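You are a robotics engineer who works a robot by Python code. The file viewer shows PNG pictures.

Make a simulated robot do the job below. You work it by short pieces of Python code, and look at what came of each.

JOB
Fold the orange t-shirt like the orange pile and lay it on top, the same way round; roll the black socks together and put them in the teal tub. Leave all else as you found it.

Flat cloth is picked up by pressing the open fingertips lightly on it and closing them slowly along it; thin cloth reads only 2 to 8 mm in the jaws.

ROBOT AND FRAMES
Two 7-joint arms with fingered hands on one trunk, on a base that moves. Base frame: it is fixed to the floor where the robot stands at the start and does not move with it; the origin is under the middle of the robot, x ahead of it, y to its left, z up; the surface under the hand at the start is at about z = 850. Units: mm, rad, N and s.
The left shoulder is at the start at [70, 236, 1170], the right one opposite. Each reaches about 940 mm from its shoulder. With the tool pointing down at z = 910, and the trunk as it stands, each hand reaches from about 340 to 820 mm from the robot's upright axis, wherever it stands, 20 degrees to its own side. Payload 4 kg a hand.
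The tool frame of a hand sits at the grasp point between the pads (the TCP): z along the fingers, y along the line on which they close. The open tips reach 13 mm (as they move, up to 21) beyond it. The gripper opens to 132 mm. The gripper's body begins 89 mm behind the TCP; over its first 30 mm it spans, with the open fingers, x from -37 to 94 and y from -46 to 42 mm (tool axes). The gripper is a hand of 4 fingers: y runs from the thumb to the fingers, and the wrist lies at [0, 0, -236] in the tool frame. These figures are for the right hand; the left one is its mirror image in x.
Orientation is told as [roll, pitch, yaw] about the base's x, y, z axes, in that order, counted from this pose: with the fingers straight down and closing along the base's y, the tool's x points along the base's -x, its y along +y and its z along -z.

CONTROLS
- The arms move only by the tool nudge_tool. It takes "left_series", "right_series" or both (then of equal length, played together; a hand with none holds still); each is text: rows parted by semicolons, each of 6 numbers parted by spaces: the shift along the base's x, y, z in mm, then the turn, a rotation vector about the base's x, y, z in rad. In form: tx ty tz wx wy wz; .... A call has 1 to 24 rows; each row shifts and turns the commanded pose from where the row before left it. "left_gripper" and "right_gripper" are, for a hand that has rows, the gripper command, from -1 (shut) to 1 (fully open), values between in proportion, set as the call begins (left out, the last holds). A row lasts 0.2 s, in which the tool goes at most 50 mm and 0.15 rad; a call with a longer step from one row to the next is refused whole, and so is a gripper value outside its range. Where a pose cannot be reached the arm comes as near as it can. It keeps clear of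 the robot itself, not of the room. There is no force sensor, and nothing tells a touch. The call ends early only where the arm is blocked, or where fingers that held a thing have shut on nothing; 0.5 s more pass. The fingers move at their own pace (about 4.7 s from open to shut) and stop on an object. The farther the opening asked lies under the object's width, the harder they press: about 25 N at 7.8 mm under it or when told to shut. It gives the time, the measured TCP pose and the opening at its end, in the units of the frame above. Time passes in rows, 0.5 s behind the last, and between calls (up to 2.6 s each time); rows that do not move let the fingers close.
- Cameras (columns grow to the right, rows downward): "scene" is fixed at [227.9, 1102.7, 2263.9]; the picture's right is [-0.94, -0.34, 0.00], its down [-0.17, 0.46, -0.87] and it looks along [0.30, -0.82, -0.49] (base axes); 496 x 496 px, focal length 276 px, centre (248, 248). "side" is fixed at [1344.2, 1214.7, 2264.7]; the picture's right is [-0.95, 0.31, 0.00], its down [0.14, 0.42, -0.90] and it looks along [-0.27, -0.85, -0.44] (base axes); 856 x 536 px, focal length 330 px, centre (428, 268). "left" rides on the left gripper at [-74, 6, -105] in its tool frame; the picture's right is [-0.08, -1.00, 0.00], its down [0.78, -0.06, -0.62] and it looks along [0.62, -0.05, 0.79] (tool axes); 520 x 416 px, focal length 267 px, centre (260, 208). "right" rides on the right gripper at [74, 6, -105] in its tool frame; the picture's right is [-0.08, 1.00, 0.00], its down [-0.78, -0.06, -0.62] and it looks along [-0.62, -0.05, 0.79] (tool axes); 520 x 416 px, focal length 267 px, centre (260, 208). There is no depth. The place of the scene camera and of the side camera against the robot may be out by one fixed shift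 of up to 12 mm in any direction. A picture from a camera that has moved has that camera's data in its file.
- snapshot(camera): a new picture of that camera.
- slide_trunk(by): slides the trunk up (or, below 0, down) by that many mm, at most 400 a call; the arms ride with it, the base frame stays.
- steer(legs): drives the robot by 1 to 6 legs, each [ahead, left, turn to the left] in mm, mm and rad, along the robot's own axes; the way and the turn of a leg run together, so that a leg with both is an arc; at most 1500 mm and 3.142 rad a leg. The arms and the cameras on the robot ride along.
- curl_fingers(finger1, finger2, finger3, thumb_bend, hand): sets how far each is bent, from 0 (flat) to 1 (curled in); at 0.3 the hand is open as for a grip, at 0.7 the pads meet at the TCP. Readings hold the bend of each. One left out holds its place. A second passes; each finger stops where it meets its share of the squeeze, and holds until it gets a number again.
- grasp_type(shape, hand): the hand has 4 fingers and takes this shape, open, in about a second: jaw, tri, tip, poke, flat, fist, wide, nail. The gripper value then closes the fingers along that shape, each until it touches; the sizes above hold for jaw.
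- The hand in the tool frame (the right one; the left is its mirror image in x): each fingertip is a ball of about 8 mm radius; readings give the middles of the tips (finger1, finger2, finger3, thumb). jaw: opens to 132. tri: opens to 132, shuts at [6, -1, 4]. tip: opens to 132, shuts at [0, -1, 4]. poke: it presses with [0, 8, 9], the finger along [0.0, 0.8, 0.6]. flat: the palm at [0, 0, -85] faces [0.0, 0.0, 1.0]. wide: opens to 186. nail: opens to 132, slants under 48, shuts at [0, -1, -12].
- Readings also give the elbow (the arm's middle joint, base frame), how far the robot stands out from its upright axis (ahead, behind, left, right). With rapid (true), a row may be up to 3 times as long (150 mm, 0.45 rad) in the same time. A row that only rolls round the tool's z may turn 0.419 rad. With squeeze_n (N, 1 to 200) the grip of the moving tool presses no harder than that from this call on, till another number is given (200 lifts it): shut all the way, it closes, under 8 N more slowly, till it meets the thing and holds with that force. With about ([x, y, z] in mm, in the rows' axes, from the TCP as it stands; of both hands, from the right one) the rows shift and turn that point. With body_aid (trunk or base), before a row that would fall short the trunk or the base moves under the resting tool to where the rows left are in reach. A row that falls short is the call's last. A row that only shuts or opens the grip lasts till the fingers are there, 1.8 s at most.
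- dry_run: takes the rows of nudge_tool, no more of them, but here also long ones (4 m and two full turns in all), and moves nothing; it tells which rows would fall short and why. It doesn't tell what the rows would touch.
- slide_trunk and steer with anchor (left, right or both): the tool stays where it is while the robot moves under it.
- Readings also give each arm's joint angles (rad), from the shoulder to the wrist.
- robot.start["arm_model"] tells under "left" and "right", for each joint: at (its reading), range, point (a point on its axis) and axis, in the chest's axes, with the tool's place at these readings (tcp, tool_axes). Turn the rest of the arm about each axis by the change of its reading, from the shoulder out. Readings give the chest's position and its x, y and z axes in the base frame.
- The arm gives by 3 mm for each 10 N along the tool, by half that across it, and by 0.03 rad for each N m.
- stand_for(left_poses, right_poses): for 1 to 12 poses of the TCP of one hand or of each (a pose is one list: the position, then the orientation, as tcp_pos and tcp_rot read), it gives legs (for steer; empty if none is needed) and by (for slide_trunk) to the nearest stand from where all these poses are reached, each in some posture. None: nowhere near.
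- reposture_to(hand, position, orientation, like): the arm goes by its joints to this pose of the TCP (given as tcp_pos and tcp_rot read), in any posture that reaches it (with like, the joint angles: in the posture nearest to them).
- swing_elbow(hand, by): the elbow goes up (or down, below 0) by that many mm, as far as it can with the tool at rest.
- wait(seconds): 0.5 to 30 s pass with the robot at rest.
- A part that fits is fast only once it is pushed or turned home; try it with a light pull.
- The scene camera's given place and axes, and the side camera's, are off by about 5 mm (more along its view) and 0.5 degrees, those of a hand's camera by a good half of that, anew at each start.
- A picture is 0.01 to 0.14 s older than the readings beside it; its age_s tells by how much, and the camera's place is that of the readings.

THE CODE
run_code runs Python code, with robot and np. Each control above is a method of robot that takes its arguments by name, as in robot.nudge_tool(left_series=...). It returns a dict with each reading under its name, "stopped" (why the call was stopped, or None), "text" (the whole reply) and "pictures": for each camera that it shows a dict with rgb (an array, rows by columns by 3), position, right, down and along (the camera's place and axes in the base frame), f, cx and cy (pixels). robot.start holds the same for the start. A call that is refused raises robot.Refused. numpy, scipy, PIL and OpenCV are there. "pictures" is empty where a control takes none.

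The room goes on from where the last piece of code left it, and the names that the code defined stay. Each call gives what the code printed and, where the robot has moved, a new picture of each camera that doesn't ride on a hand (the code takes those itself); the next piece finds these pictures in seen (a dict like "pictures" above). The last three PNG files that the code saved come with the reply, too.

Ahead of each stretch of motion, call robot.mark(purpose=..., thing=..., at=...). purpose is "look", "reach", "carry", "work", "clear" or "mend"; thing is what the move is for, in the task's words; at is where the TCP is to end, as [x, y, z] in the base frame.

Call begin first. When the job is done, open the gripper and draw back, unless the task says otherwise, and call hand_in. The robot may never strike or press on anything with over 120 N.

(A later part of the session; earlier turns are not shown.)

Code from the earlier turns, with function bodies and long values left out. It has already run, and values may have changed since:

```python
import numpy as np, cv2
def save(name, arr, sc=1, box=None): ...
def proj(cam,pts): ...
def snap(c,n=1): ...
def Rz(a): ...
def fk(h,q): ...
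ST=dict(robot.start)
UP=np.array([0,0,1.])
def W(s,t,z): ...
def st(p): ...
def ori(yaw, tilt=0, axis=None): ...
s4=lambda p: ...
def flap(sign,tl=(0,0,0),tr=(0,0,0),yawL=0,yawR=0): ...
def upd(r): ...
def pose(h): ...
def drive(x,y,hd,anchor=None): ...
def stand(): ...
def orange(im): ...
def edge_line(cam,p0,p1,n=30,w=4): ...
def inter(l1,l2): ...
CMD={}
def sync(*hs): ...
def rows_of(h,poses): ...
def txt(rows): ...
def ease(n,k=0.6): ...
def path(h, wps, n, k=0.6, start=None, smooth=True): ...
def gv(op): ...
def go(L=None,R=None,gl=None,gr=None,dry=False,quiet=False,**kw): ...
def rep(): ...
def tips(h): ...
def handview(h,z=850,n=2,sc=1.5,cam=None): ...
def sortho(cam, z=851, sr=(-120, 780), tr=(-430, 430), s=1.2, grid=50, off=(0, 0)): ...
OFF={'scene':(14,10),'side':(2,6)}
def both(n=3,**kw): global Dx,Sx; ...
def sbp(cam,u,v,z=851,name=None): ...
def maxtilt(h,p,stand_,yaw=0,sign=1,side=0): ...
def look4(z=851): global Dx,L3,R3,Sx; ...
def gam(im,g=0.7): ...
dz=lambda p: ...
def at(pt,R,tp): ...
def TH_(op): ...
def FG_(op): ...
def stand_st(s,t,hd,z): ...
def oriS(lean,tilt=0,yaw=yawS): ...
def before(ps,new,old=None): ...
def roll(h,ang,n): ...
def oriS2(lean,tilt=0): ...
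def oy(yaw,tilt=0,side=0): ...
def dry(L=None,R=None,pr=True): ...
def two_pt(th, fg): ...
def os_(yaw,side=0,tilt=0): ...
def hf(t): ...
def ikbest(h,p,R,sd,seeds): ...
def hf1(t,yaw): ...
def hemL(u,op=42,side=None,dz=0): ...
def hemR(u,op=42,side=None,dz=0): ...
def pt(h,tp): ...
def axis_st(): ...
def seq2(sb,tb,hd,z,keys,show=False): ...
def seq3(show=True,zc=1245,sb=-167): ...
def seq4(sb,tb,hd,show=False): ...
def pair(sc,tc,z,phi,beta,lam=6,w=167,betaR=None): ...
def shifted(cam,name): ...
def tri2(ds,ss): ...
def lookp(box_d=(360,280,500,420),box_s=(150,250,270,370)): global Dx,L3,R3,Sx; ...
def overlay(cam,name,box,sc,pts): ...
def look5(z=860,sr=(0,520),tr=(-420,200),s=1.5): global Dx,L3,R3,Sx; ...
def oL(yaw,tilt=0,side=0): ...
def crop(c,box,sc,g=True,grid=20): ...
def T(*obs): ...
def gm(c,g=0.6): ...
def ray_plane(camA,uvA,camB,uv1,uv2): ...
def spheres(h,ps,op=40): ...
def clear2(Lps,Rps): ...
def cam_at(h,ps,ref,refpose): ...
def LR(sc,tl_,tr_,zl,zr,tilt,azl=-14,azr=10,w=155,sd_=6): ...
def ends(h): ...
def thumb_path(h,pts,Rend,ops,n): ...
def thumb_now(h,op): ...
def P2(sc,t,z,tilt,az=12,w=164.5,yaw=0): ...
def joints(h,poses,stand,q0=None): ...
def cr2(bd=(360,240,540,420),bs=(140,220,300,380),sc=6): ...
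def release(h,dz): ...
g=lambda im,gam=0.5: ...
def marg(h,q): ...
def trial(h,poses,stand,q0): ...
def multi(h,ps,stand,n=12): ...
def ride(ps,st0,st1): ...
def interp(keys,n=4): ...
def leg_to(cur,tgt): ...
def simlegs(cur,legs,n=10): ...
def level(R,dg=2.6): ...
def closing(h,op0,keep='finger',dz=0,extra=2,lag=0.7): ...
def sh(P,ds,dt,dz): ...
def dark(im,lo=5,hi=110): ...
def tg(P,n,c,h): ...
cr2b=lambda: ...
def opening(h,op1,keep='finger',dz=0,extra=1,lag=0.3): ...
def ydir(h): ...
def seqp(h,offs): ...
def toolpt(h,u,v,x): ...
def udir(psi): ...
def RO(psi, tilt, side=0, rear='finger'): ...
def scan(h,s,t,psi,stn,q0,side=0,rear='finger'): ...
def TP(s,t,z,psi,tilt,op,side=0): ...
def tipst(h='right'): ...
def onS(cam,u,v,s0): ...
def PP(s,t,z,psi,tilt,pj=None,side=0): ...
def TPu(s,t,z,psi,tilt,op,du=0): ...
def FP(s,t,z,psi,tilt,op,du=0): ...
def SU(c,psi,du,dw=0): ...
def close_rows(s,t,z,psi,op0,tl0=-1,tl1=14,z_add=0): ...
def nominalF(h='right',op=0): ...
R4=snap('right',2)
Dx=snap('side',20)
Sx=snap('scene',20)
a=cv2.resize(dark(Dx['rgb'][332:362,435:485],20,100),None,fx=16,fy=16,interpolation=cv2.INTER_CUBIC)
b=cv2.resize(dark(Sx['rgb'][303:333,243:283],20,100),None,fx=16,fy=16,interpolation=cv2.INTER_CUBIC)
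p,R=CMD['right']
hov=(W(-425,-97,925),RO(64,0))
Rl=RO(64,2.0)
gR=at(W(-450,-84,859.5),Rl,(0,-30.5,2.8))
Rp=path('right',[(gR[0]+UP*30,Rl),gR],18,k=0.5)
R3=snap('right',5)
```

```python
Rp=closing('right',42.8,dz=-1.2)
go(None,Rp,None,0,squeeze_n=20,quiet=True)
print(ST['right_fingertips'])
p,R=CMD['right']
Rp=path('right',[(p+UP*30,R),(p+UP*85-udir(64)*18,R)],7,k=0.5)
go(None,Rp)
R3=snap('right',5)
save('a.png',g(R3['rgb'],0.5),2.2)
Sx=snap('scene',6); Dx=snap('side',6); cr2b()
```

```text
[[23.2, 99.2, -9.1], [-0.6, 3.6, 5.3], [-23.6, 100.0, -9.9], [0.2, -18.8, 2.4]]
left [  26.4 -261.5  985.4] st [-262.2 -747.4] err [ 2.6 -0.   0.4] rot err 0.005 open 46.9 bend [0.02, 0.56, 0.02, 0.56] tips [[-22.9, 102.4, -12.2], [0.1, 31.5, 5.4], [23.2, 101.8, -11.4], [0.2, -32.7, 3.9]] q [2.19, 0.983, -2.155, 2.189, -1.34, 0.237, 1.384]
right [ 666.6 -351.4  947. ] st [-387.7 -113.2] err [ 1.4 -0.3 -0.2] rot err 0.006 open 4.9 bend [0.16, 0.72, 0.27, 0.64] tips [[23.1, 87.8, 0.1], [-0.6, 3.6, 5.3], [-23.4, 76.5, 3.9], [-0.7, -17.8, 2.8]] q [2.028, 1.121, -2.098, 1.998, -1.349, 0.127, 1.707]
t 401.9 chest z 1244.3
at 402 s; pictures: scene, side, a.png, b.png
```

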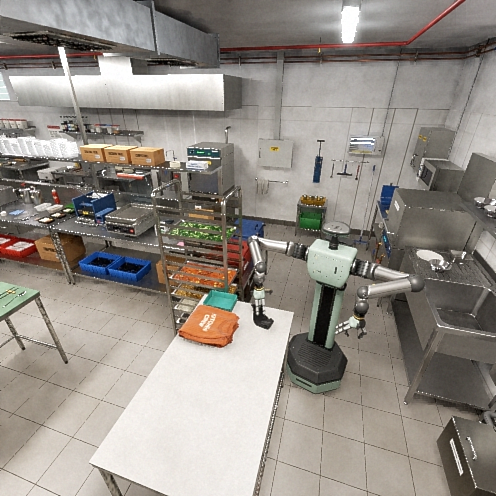

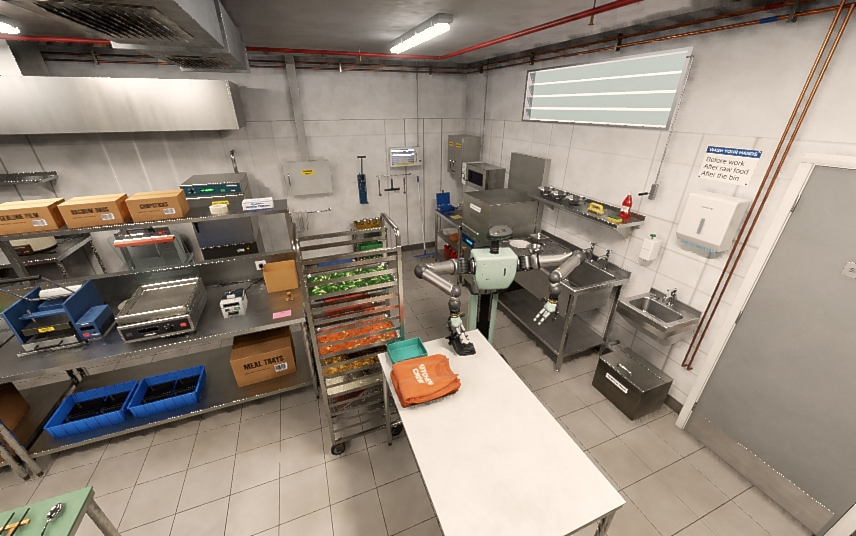

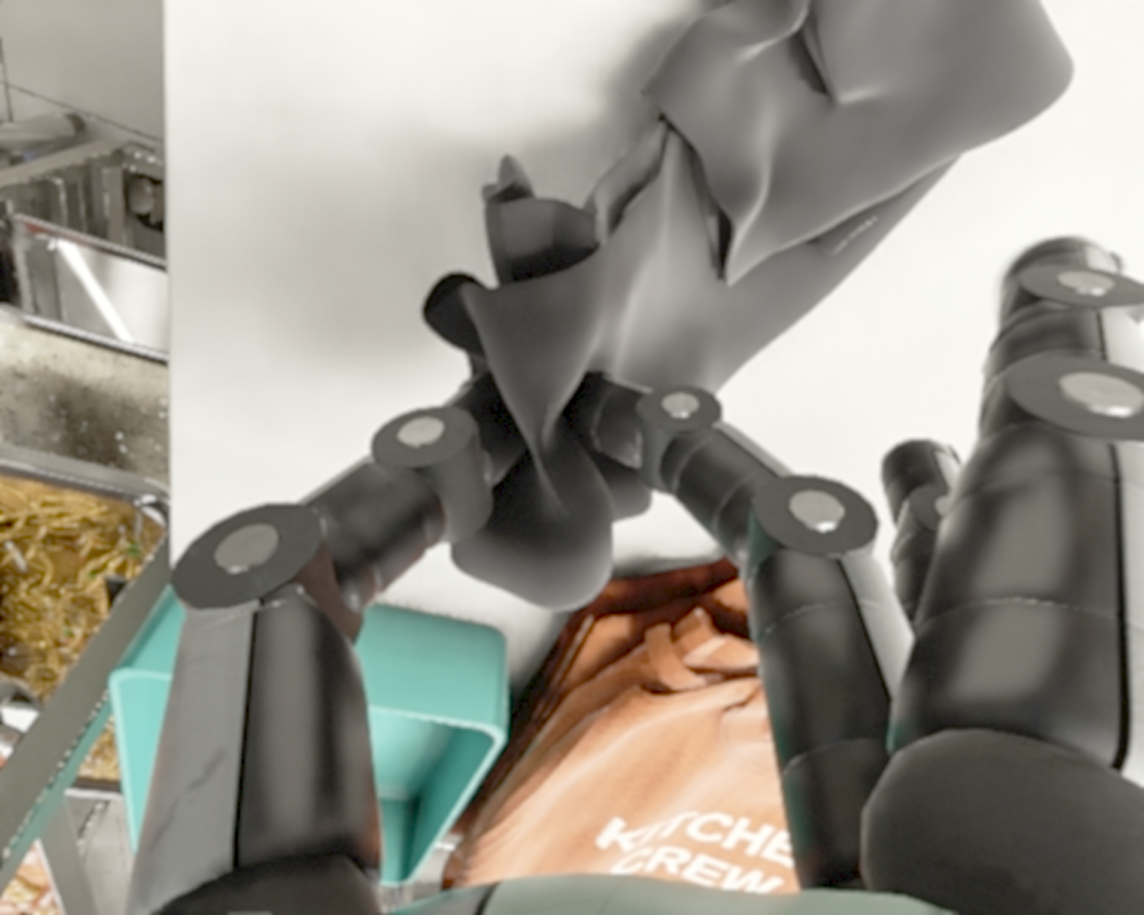

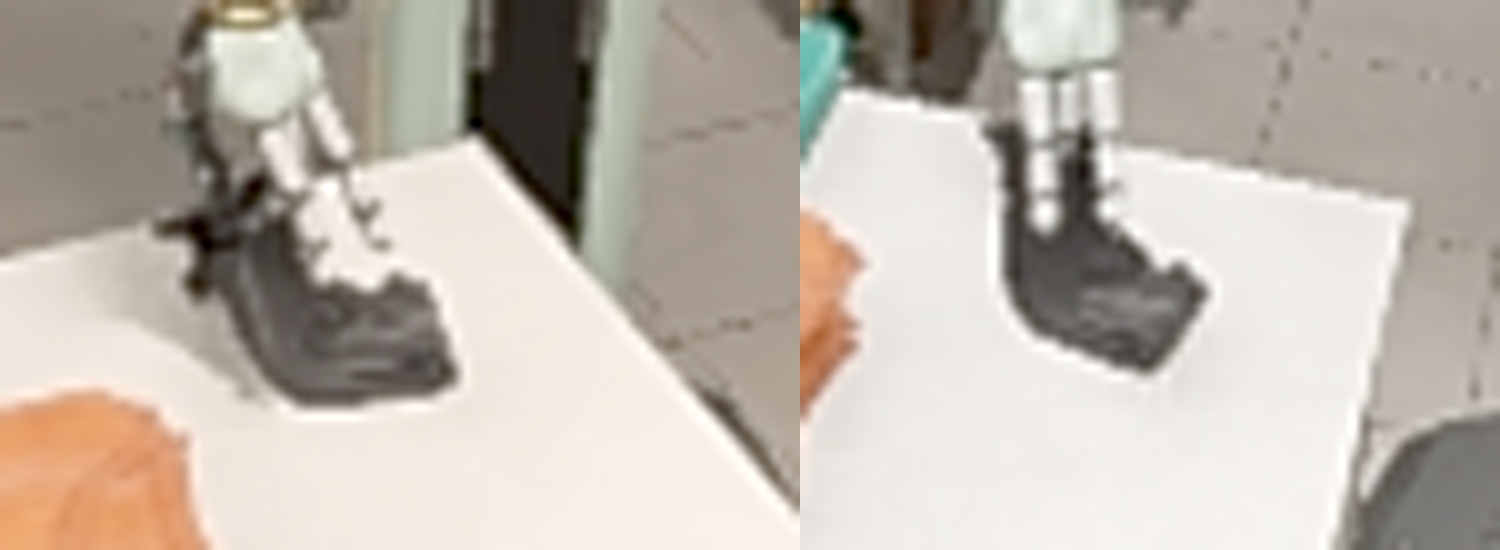

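```python
PT=(0,-7,4)
def PQ(s,t,z,psi,tilt=0,side=0): return at(W(s,t,z),RO(psi,tilt,side),PT)
Rp=path('right',[PQ(-368,-125,1040,55,0,6),PQ(-372,-105,1140,40,0,15),PQ(-380,-80,1210,28,0,20)],16,k=0.6)
dry(None,Rp)
joints('right',Rp[3::4],stand())
```

```text
['every row is in reach']
right tcp [-369. -126.] 997 e 0.0 elbow [-635.   -8.] 1337 wrist [-380. -135.] 1233 2.10 1.02 -2.06 1.99 -1.43 0.18 1.70
right tcp [-364. -126.] 1081 e 0.0 elbow [-651.  -30.] 1404 wrist [-389. -154.] 1314 2.42 0.93 -2.21 2.04 -1.44 0.30 1.58
right tcp [-371. -105.] 1165 e 0.0 elbow [-705.  -43.] 1443 wrist [-425. -144.] 1392 2.74 0.93 -2.35 2.06 -1.44 0.37 1.30
right tcp [-378.  -87.] 1214 e 0.0 elbow [-741.  -48.] 1453 wrist [-449. -125.] 1436 2.92 0.95 -2.44 2.02 -1.44 0.43 1.06
at 402 s; pictures: scene, side
```

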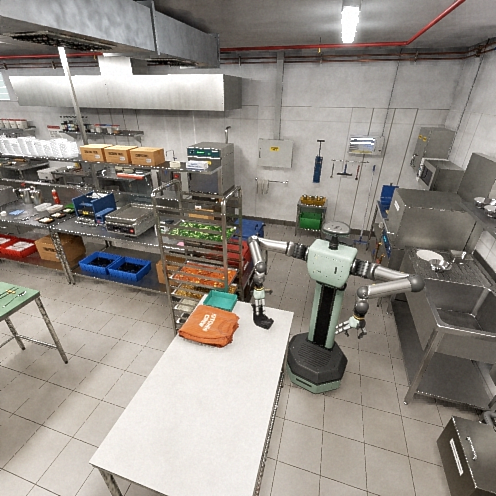

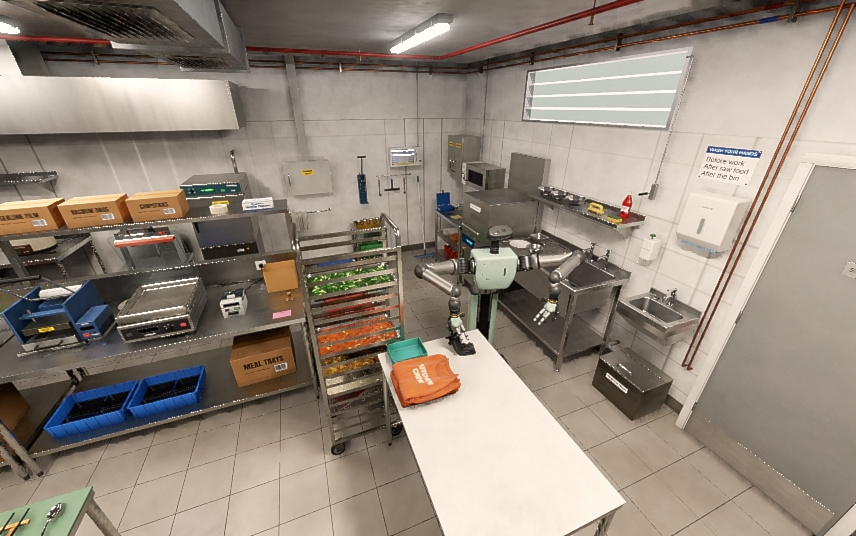

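```python
go(None,Rp)
R3=snap('right',5); L3=snap('left',3)
save('a.png',np.hstack([g(L3['rgb'],0.6),g(R3['rgb'],0.5)]),1.7)
Sx=snap('scene',8); Dx=snap('side',8)
def cr3(bd=(415,275,495,370),bs=(215,245,295,340),k=10):
    save('b.png',np.hstack([cv2.resize(g(Dx['rgb'][bd[1]:bd[3],bd[0]:bd[2]],0.6),None,fx=k,fy=k,interpolation=cv2.INTER_CUBIC),cv2.resize(g(Sx['rgb'][bs[1]:bs[3],bs[0]:bs[2]],0.6),None,fx=k,fy=k,interpolation=cv2.INTER_CUBIC)]))
cr3()
```

```text
left [  26.3 -261.5  985.3] st [-262.2 -747.5] err [ 2.5 -0.   0.3] rot err 0.005 open 46.9 bend [0.02, 0.56, 0.02, 0.56] tips [[-22.9, 102.4, -12.2], [0.1, 31.5, 5.4], [23.2, 101.8, -11.4], [0.2, -32.7, 3.9]] q [2.189, 0.983, -2.157, 2.187, -1.339, 0.237, 1.382]
right [ 693.9 -340.4 1213.9] st [-378.2  -85.3] err [ 1.5 -0.2  0.1] rot err 0.002 open 4.6 bend [0.16, 0.72, 0.27, 0.65] tips [[23.5, 87.9, 0.3], [-0.6, 3.6, 5.3], [-23.4, 76.5, 3.9], [-0.7, -17.8, 2.8]] q [2.922, 0.967, -2.417, 2.019, -1.464, 0.424, 1.054]
t 406.3 chest z 1244.5
at 407 s; pictures: scene, side, a.png, b.png
```

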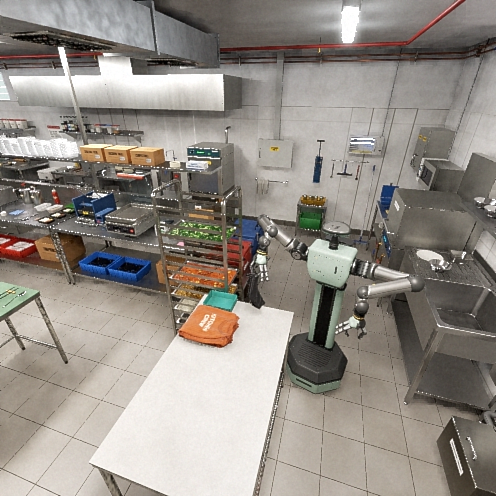

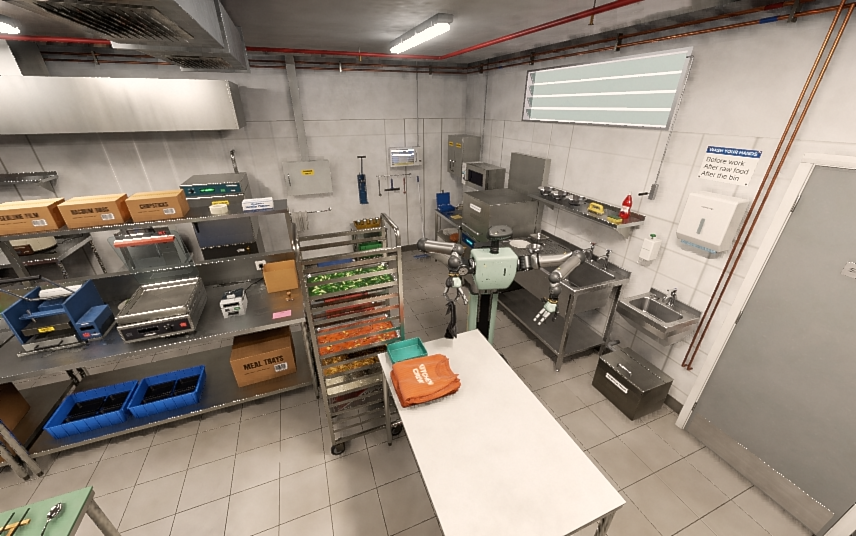

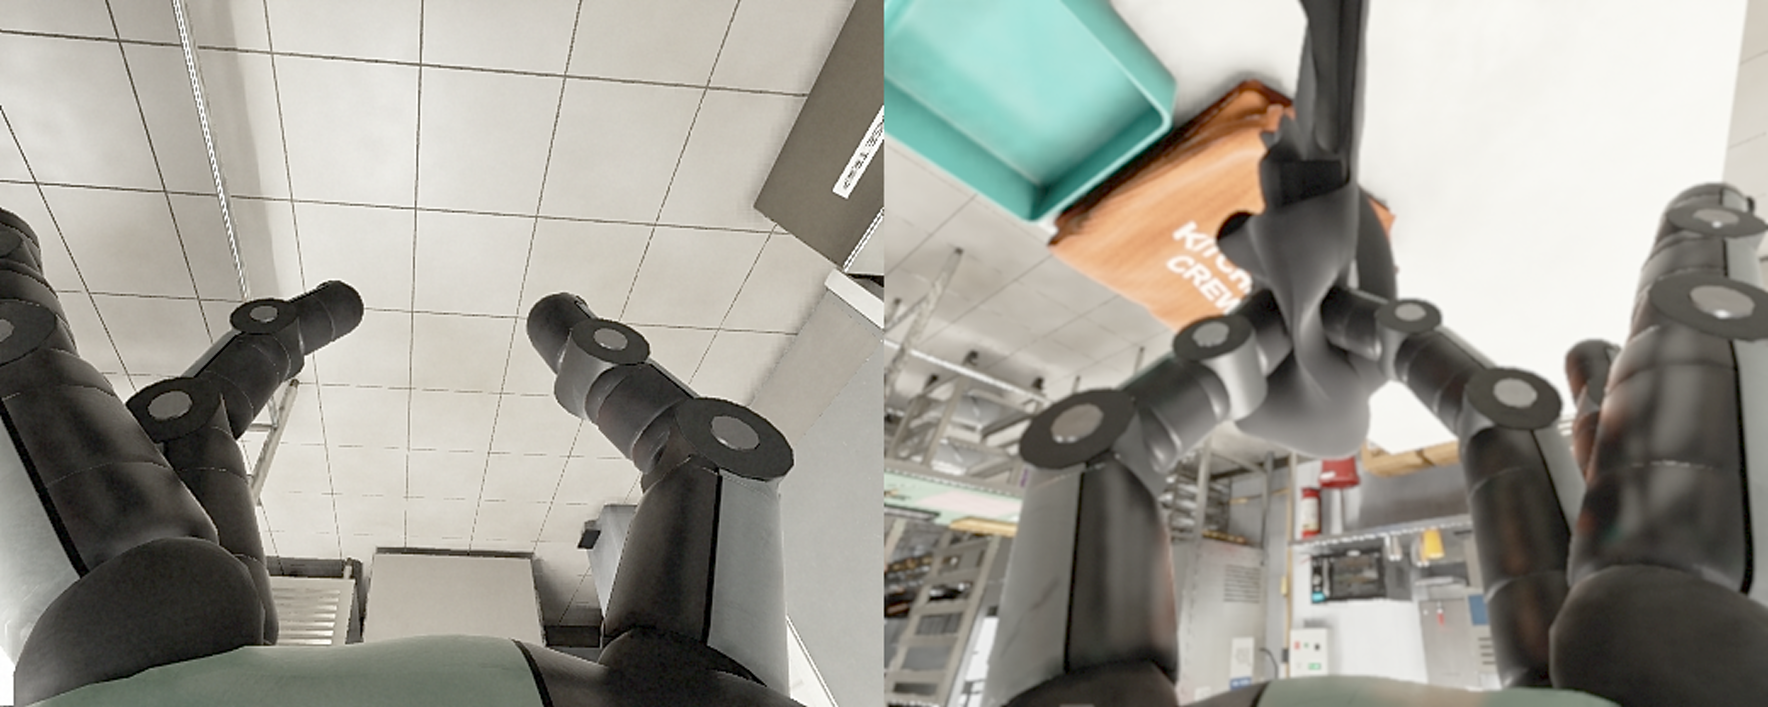

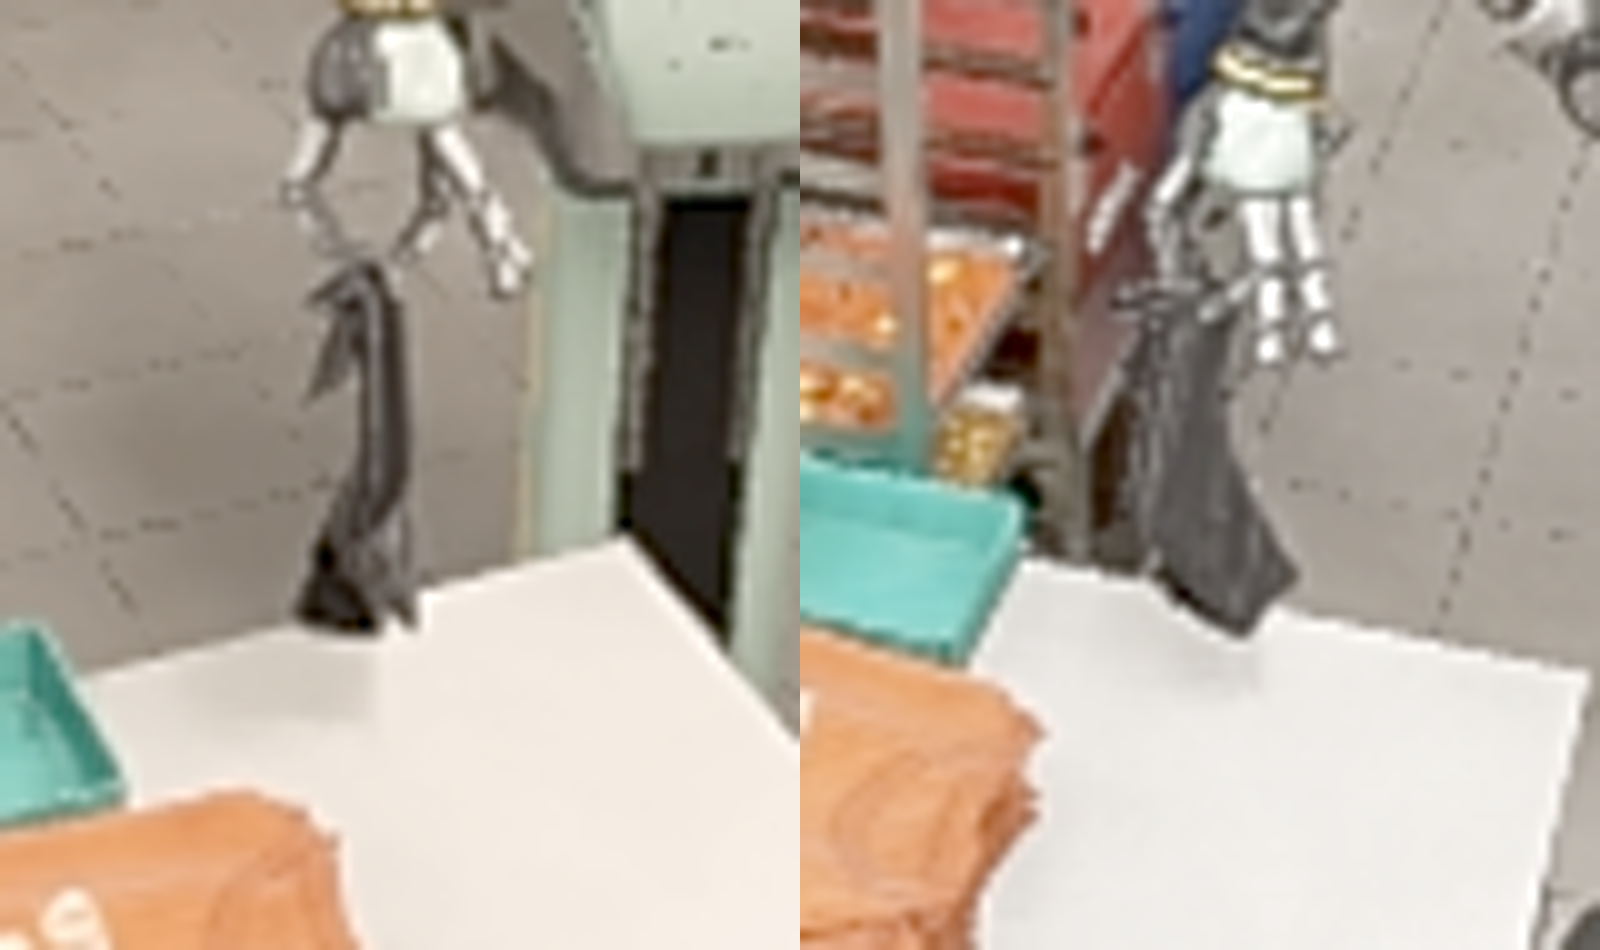

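```python
for a_ in[(456.7,338),(452.8,338.2),(444.8,336.7),(456,331)]:
    for b_ in[(259.3,308.5),(264.8,302.7),(251,303.5)]:
        p_,e_=tri2(a_,b_); 
        if e_[0]<14: print(a_,b_,p_,e_)
print('flap',tri2((446,314.5),(215+32/1+0.5,245+42)))
Dx=snap('side',25); Sx=snap('scene',25)
a=cv2.resize(dark(Dx['rgb'][296:346,432:472],15,120),None,fx=18,fy=18,interpolation=cv2.INTER_LANCZOS4)
b=cv2.resize(dark(Sx['rgb'][266:316,236:276],15,120),None,fx=18,fy=18,interpolation=cv2.INTER_LANCZOS4)
save('b.png',np.hstack([a,b]))
R3=snap('right',10); save('a.png',dark(R3['rgb'][0:290,160:340],5,110),4)
```

```text
(456.7, 338) (259.3, 308.5) [-381.9 -128.2  929.2] [0.4 0.4]
(456.7, 338) (251, 303.5) [-307.3  -85.8 1010.6] [12.2 12.2]
(452.8, 338.2) (259.3, 308.5) [-418.4 -119.6  899.7] [2.3 2.3]
(452.8, 338.2) (251, 303.5) [-340.4  -76.8  984.3] [9.8 9.8]
(444.8, 336.7) (264.8, 302.7) [-565.1 -125.1  818.8] [10.6 10.6]
(444.8, 336.7) (251, 303.5) [-411.4  -58.4  935.6] [1.1 1.1]
(456, 331) (264.8, 302.7) [-445.1 -152.5  934.8] [1.9 1.9]
(456, 331) (251, 303.5) [-311.   -88.2 1034.8] [8.3 8.3]
flap (array([-369.4,  -46.2, 1124.3]), array([10.8, 10.8]))
at 407 s; pictures: b.png, a.png
```

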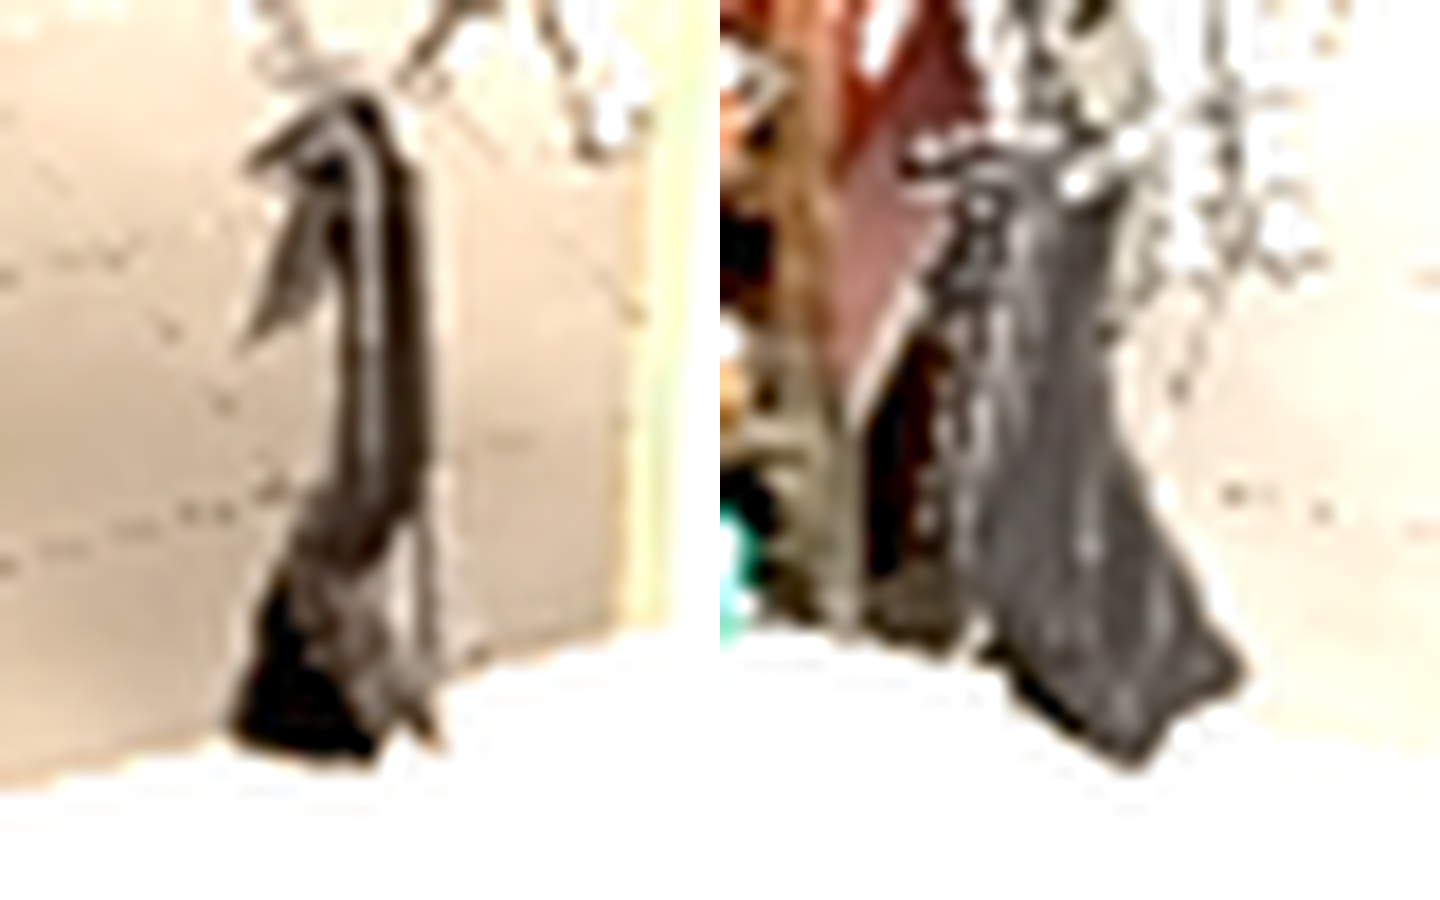

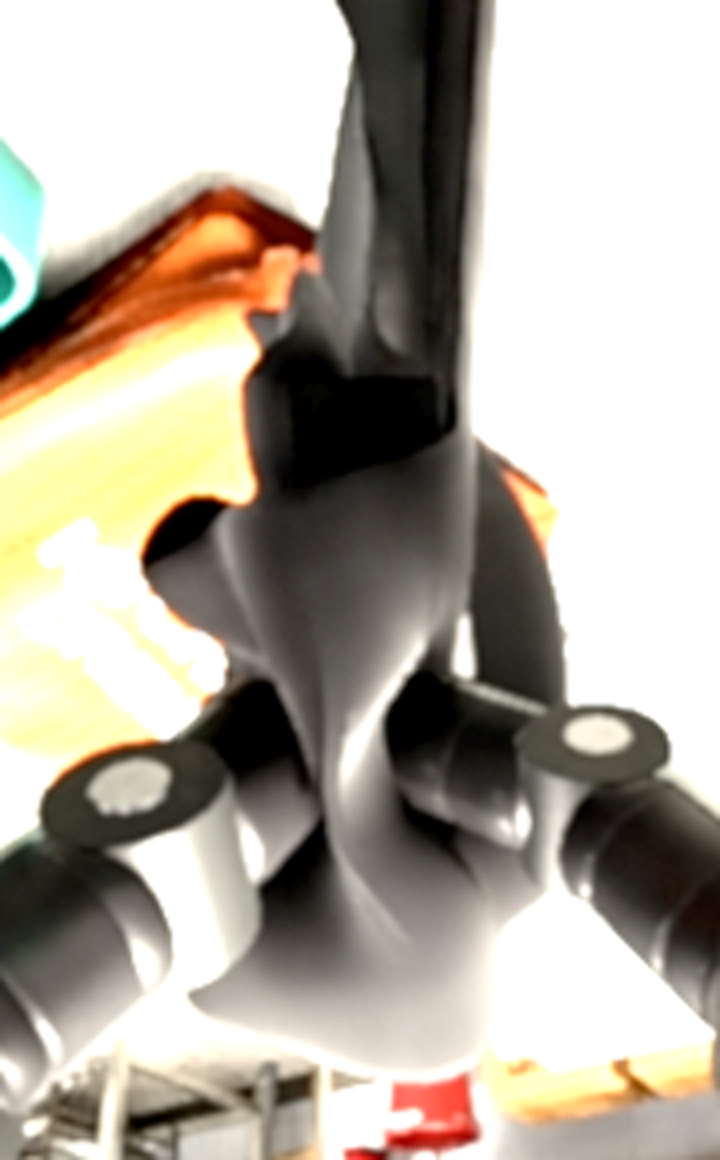

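```python
ks=[PQ(-352,-66,1178,40,0,18),PQ(-333,-83,1128,43,0,15),PQ(-290,-124,1070,42,0,11),PQ(-250,-175,1008,36,0,6),PQ(-222,-228,965,30,0,2),PQ(-208,-264,945,26,0,0)]
Rp=path('right',ks,22,k=0.7)
dry(None,Rp)
go(None,Rp,quiet=True); print(pt('right',PT),ST['right_opening'])
R3=snap('right',8)
save('a.png',g(R3['rgb'],0.5),2.2)
Sx=snap('scene',12); Dx=snap('side',12)
cr3((425,315,505,380),(230,290,310,355))
a=sortho(Dx,853,(-520,-140),(-340,0),2,50,OFF['side']); b=sortho(Sx,853,(-520,-140),(-340,0),2,50,OFF['scene'])
save('c.png',g(np.hstack([a,b]),0.6))
```

```text
['every row is in reach']
[-207.7 -263.2  945.3] 4.6
at 413 s; pictures: scene, side, a.png, b.png, c.png
```

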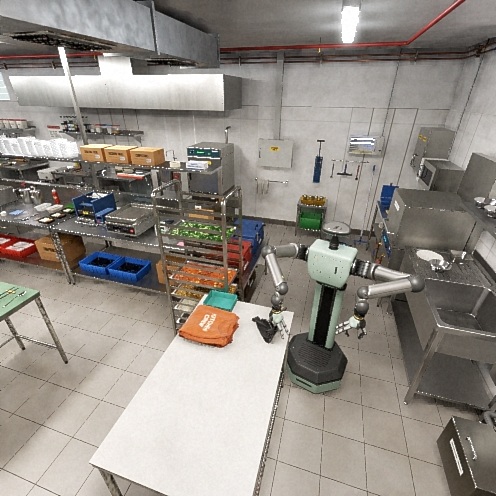

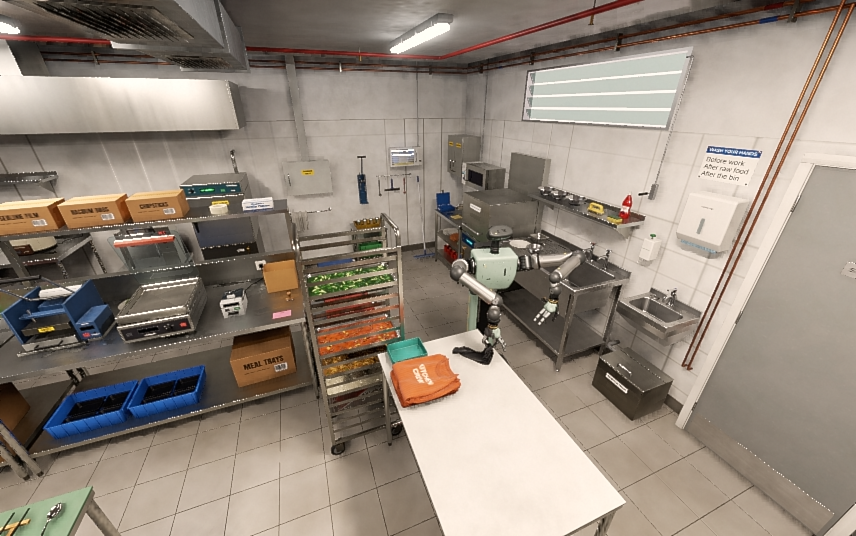

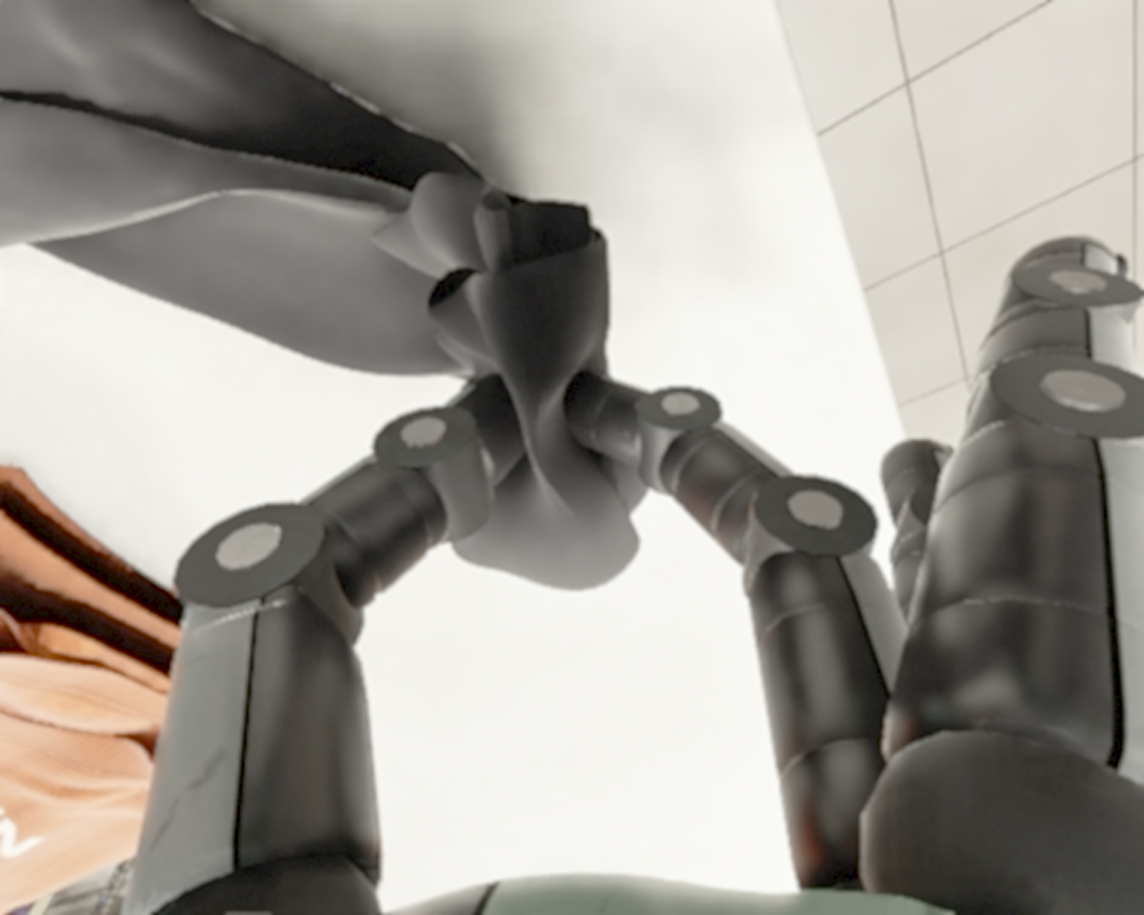

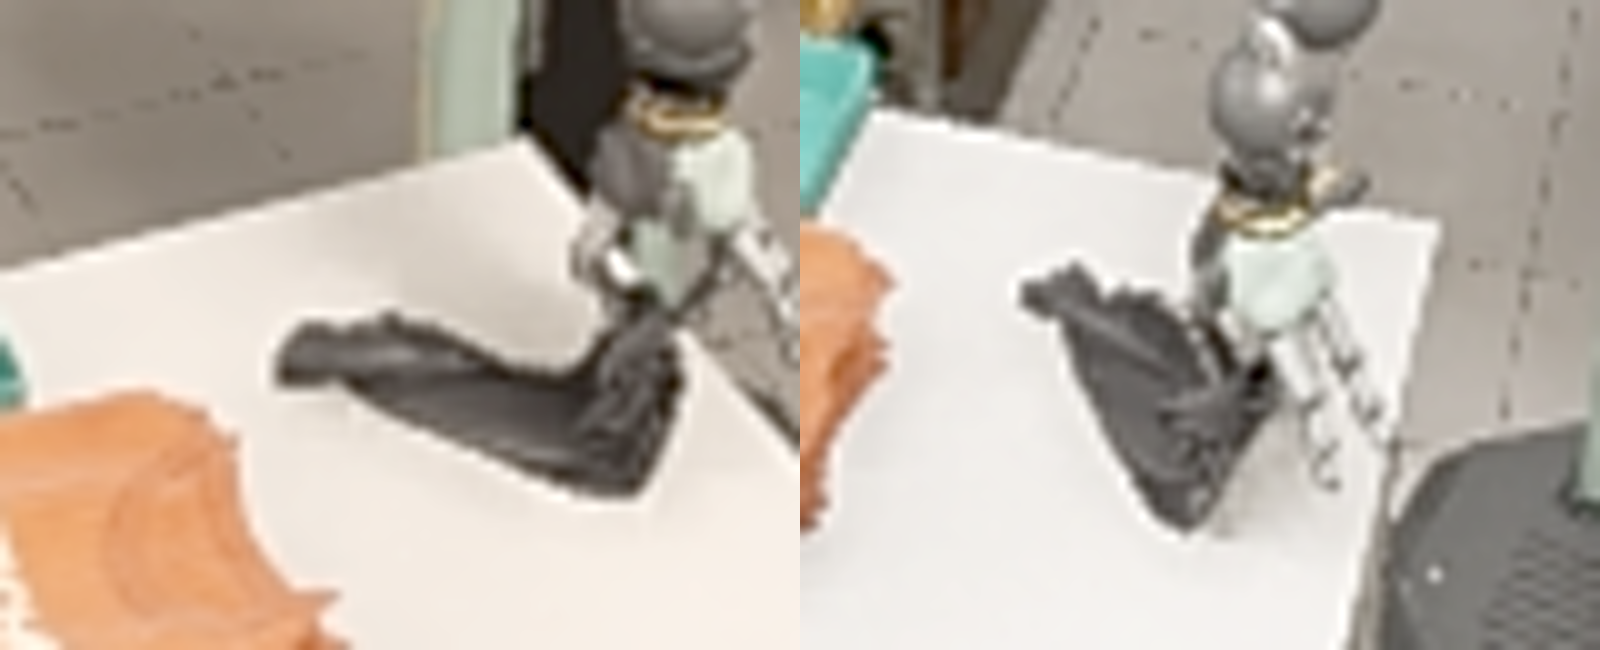

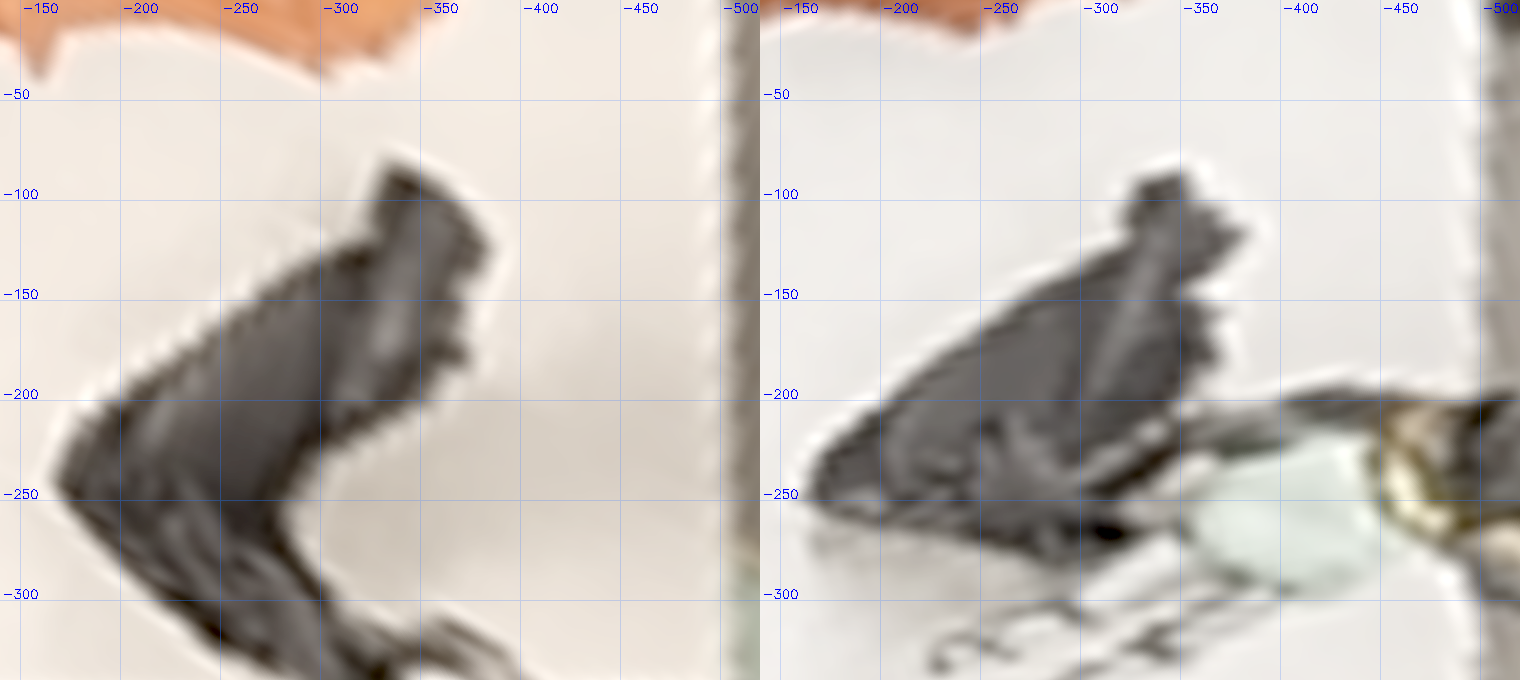

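```python
Dx=snap('side',25); Sx=snap('scene',25); R3=snap('right',15)
Dsh=shifted(Dx,'side'); Ssh=shifted(Sx,'scene')
o=np.array(R3['position'])
for uv in[(375/2.2,240/2.2),(425/2.2,176/2.2),(432/2.2,300/2.2)]:
    d=np.array(R3['along'])+np.array(R3['right'])*(uv[0]-260)/267+np.array(R3['down'])*(uv[1]-208)/267
    print('ray')
    for z in(930,915,900,885,870):
        p=o+d*(z-o[2])/d[2]; a_,_=proj(Dsh,p[None]); b_,_=proj(Ssh,p[None]); print(z,np.round(st(p)),np.round((a_[0]-[450,335])*18),np.round((b_[0]-[248,310])*18+[900,0]))
a=cv2.resize(dark(Dx['rgb'][335:370,450:500],15,110),None,fx=18,fy=18,interpolation=cv2.INTER_LANCZOS4)
b=cv2.resize(dark(Sx['rgb'][310:345,248:288],15,110),None,fx=18,fy=18,interpolation=cv2.INTER_LANCZOS4)
save('b.png',np.hstack([a,b]))
save('a.png',dark(R3['rgb'][0:280,0:320],5,100),4)
```

```text
ray
930 [-256. -251.] [602. 186.] [1341.  261.]
915 [-255. -245.] [584. 228.] [1321.  290.]
900 [-253. -238.] [567. 270.] [1300.  319.]
885 [-251. -231.] [549. 311.] [1280.  348.]
870 [-250. -225.] [531. 353.] [1260.  377.]
ray
930 [-261. -268.] [639. 167.] [1389.  262.]
915 [-259. -264.] [625. 206.] [1374.  292.]
900 [-258. -259.] [612. 246.] [1359.  321.]
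885 [-257. -254.] [599. 285.] [1344.  350.]
870 [-256. -250.] [585. 324.] [1330.  379.]
ray
930 [-240. -253.] [631. 214.] [1337.  293.]
915 [-236. -247.] [616. 259.] [1315.  327.]
900 [-233. -240.] [602. 305.] [1294.  360.]
885 [-229. -234.] [587. 350.] [1274.  393.]
870 [-225. -228.] [573. 396.] [1253.  426.]
at 413 s; pictures: b.png, a.png
```

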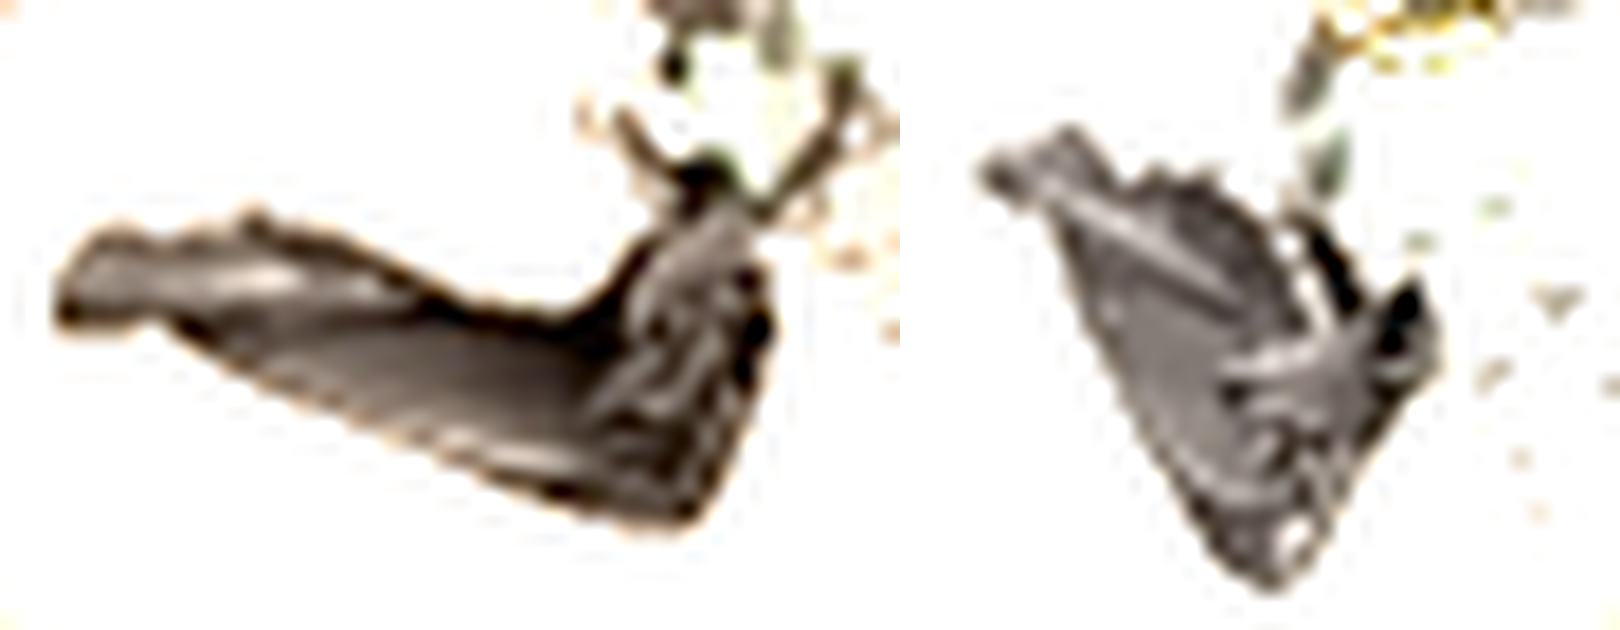

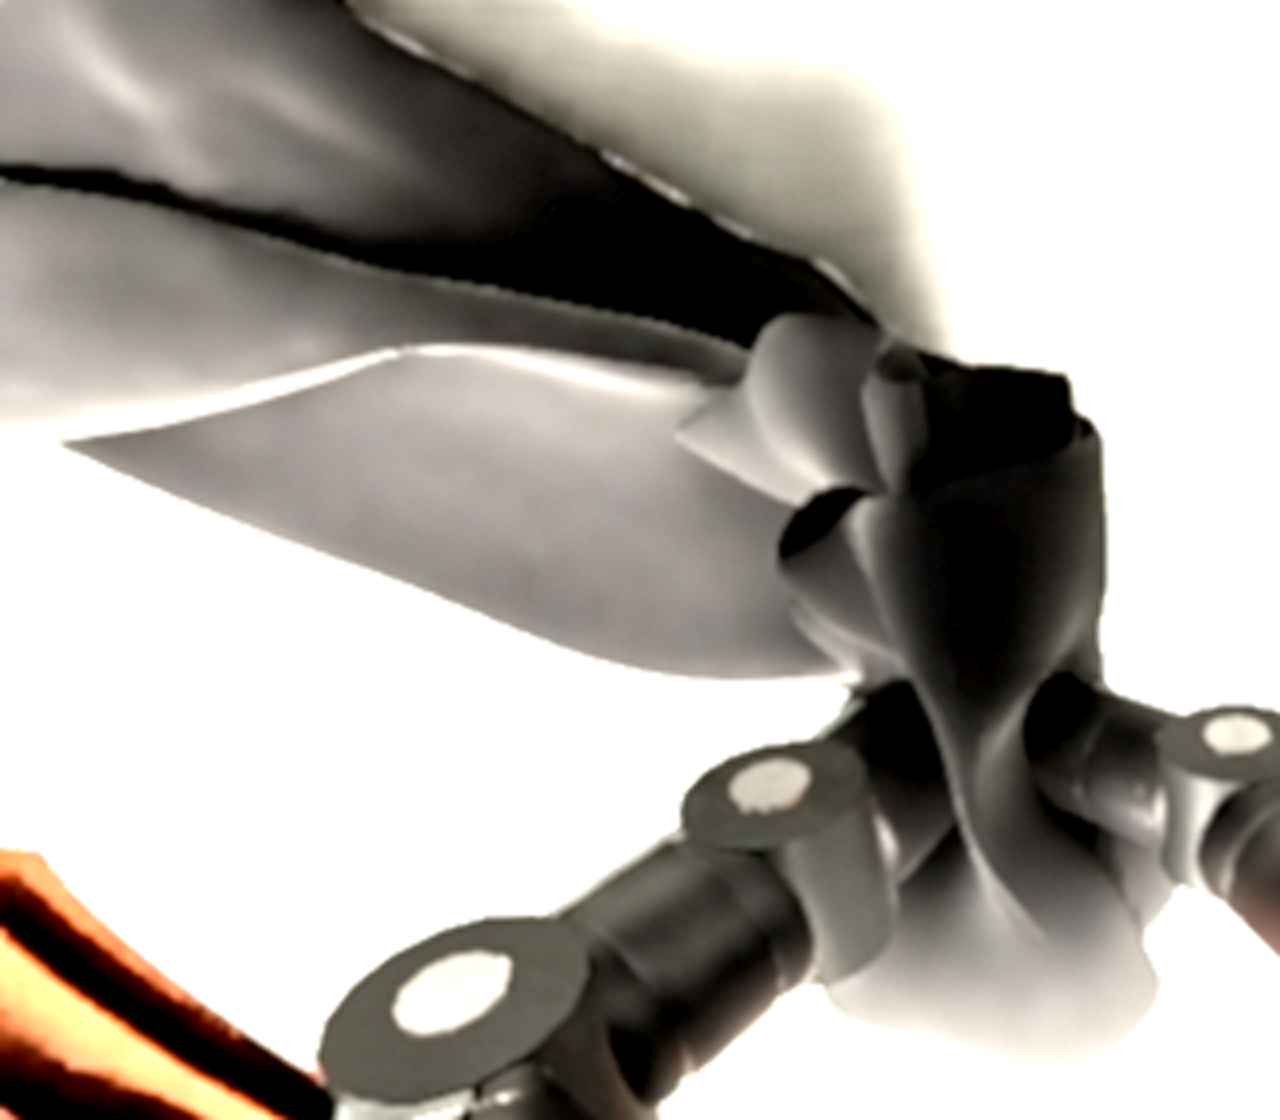

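```python
robot.mark(purpose='work',thing='black socks, rolling them together from the toes',at=[float(v) for v in W(-220,-255,876)])
ks=[PQ(-196,-289,918,26,0),PQ(-188,-304,903,26,3),PQ(-196,-292,901,29,10),PQ(-210,-271,892,33,17),PQ(-222,-253,878,36,22)]
Rp=path('right',ks,13,k=0.5)
go(None,Rp,quiet=True); print(pt('right',PT),ST['right_opening'],ST['right_fingertips'])
R3=snap('right',8)
save('a.png',g(R3['rgb'],0.5),2.2)
Sx=snap('scene',12); Dx=snap('side',12)
cr3((425,315,505,380),(230,290,310,355))
```

```text
[-222.  -251.7  877.9] 4.6 [[23.5, 87.9, 0.3], [-0.6, 3.6, 5.3], [-23.4, 76.5, 3.9], [-0.5, -17.3, 3.3]]
at 416 s; pictures: scene, side, a.png, b.png
```

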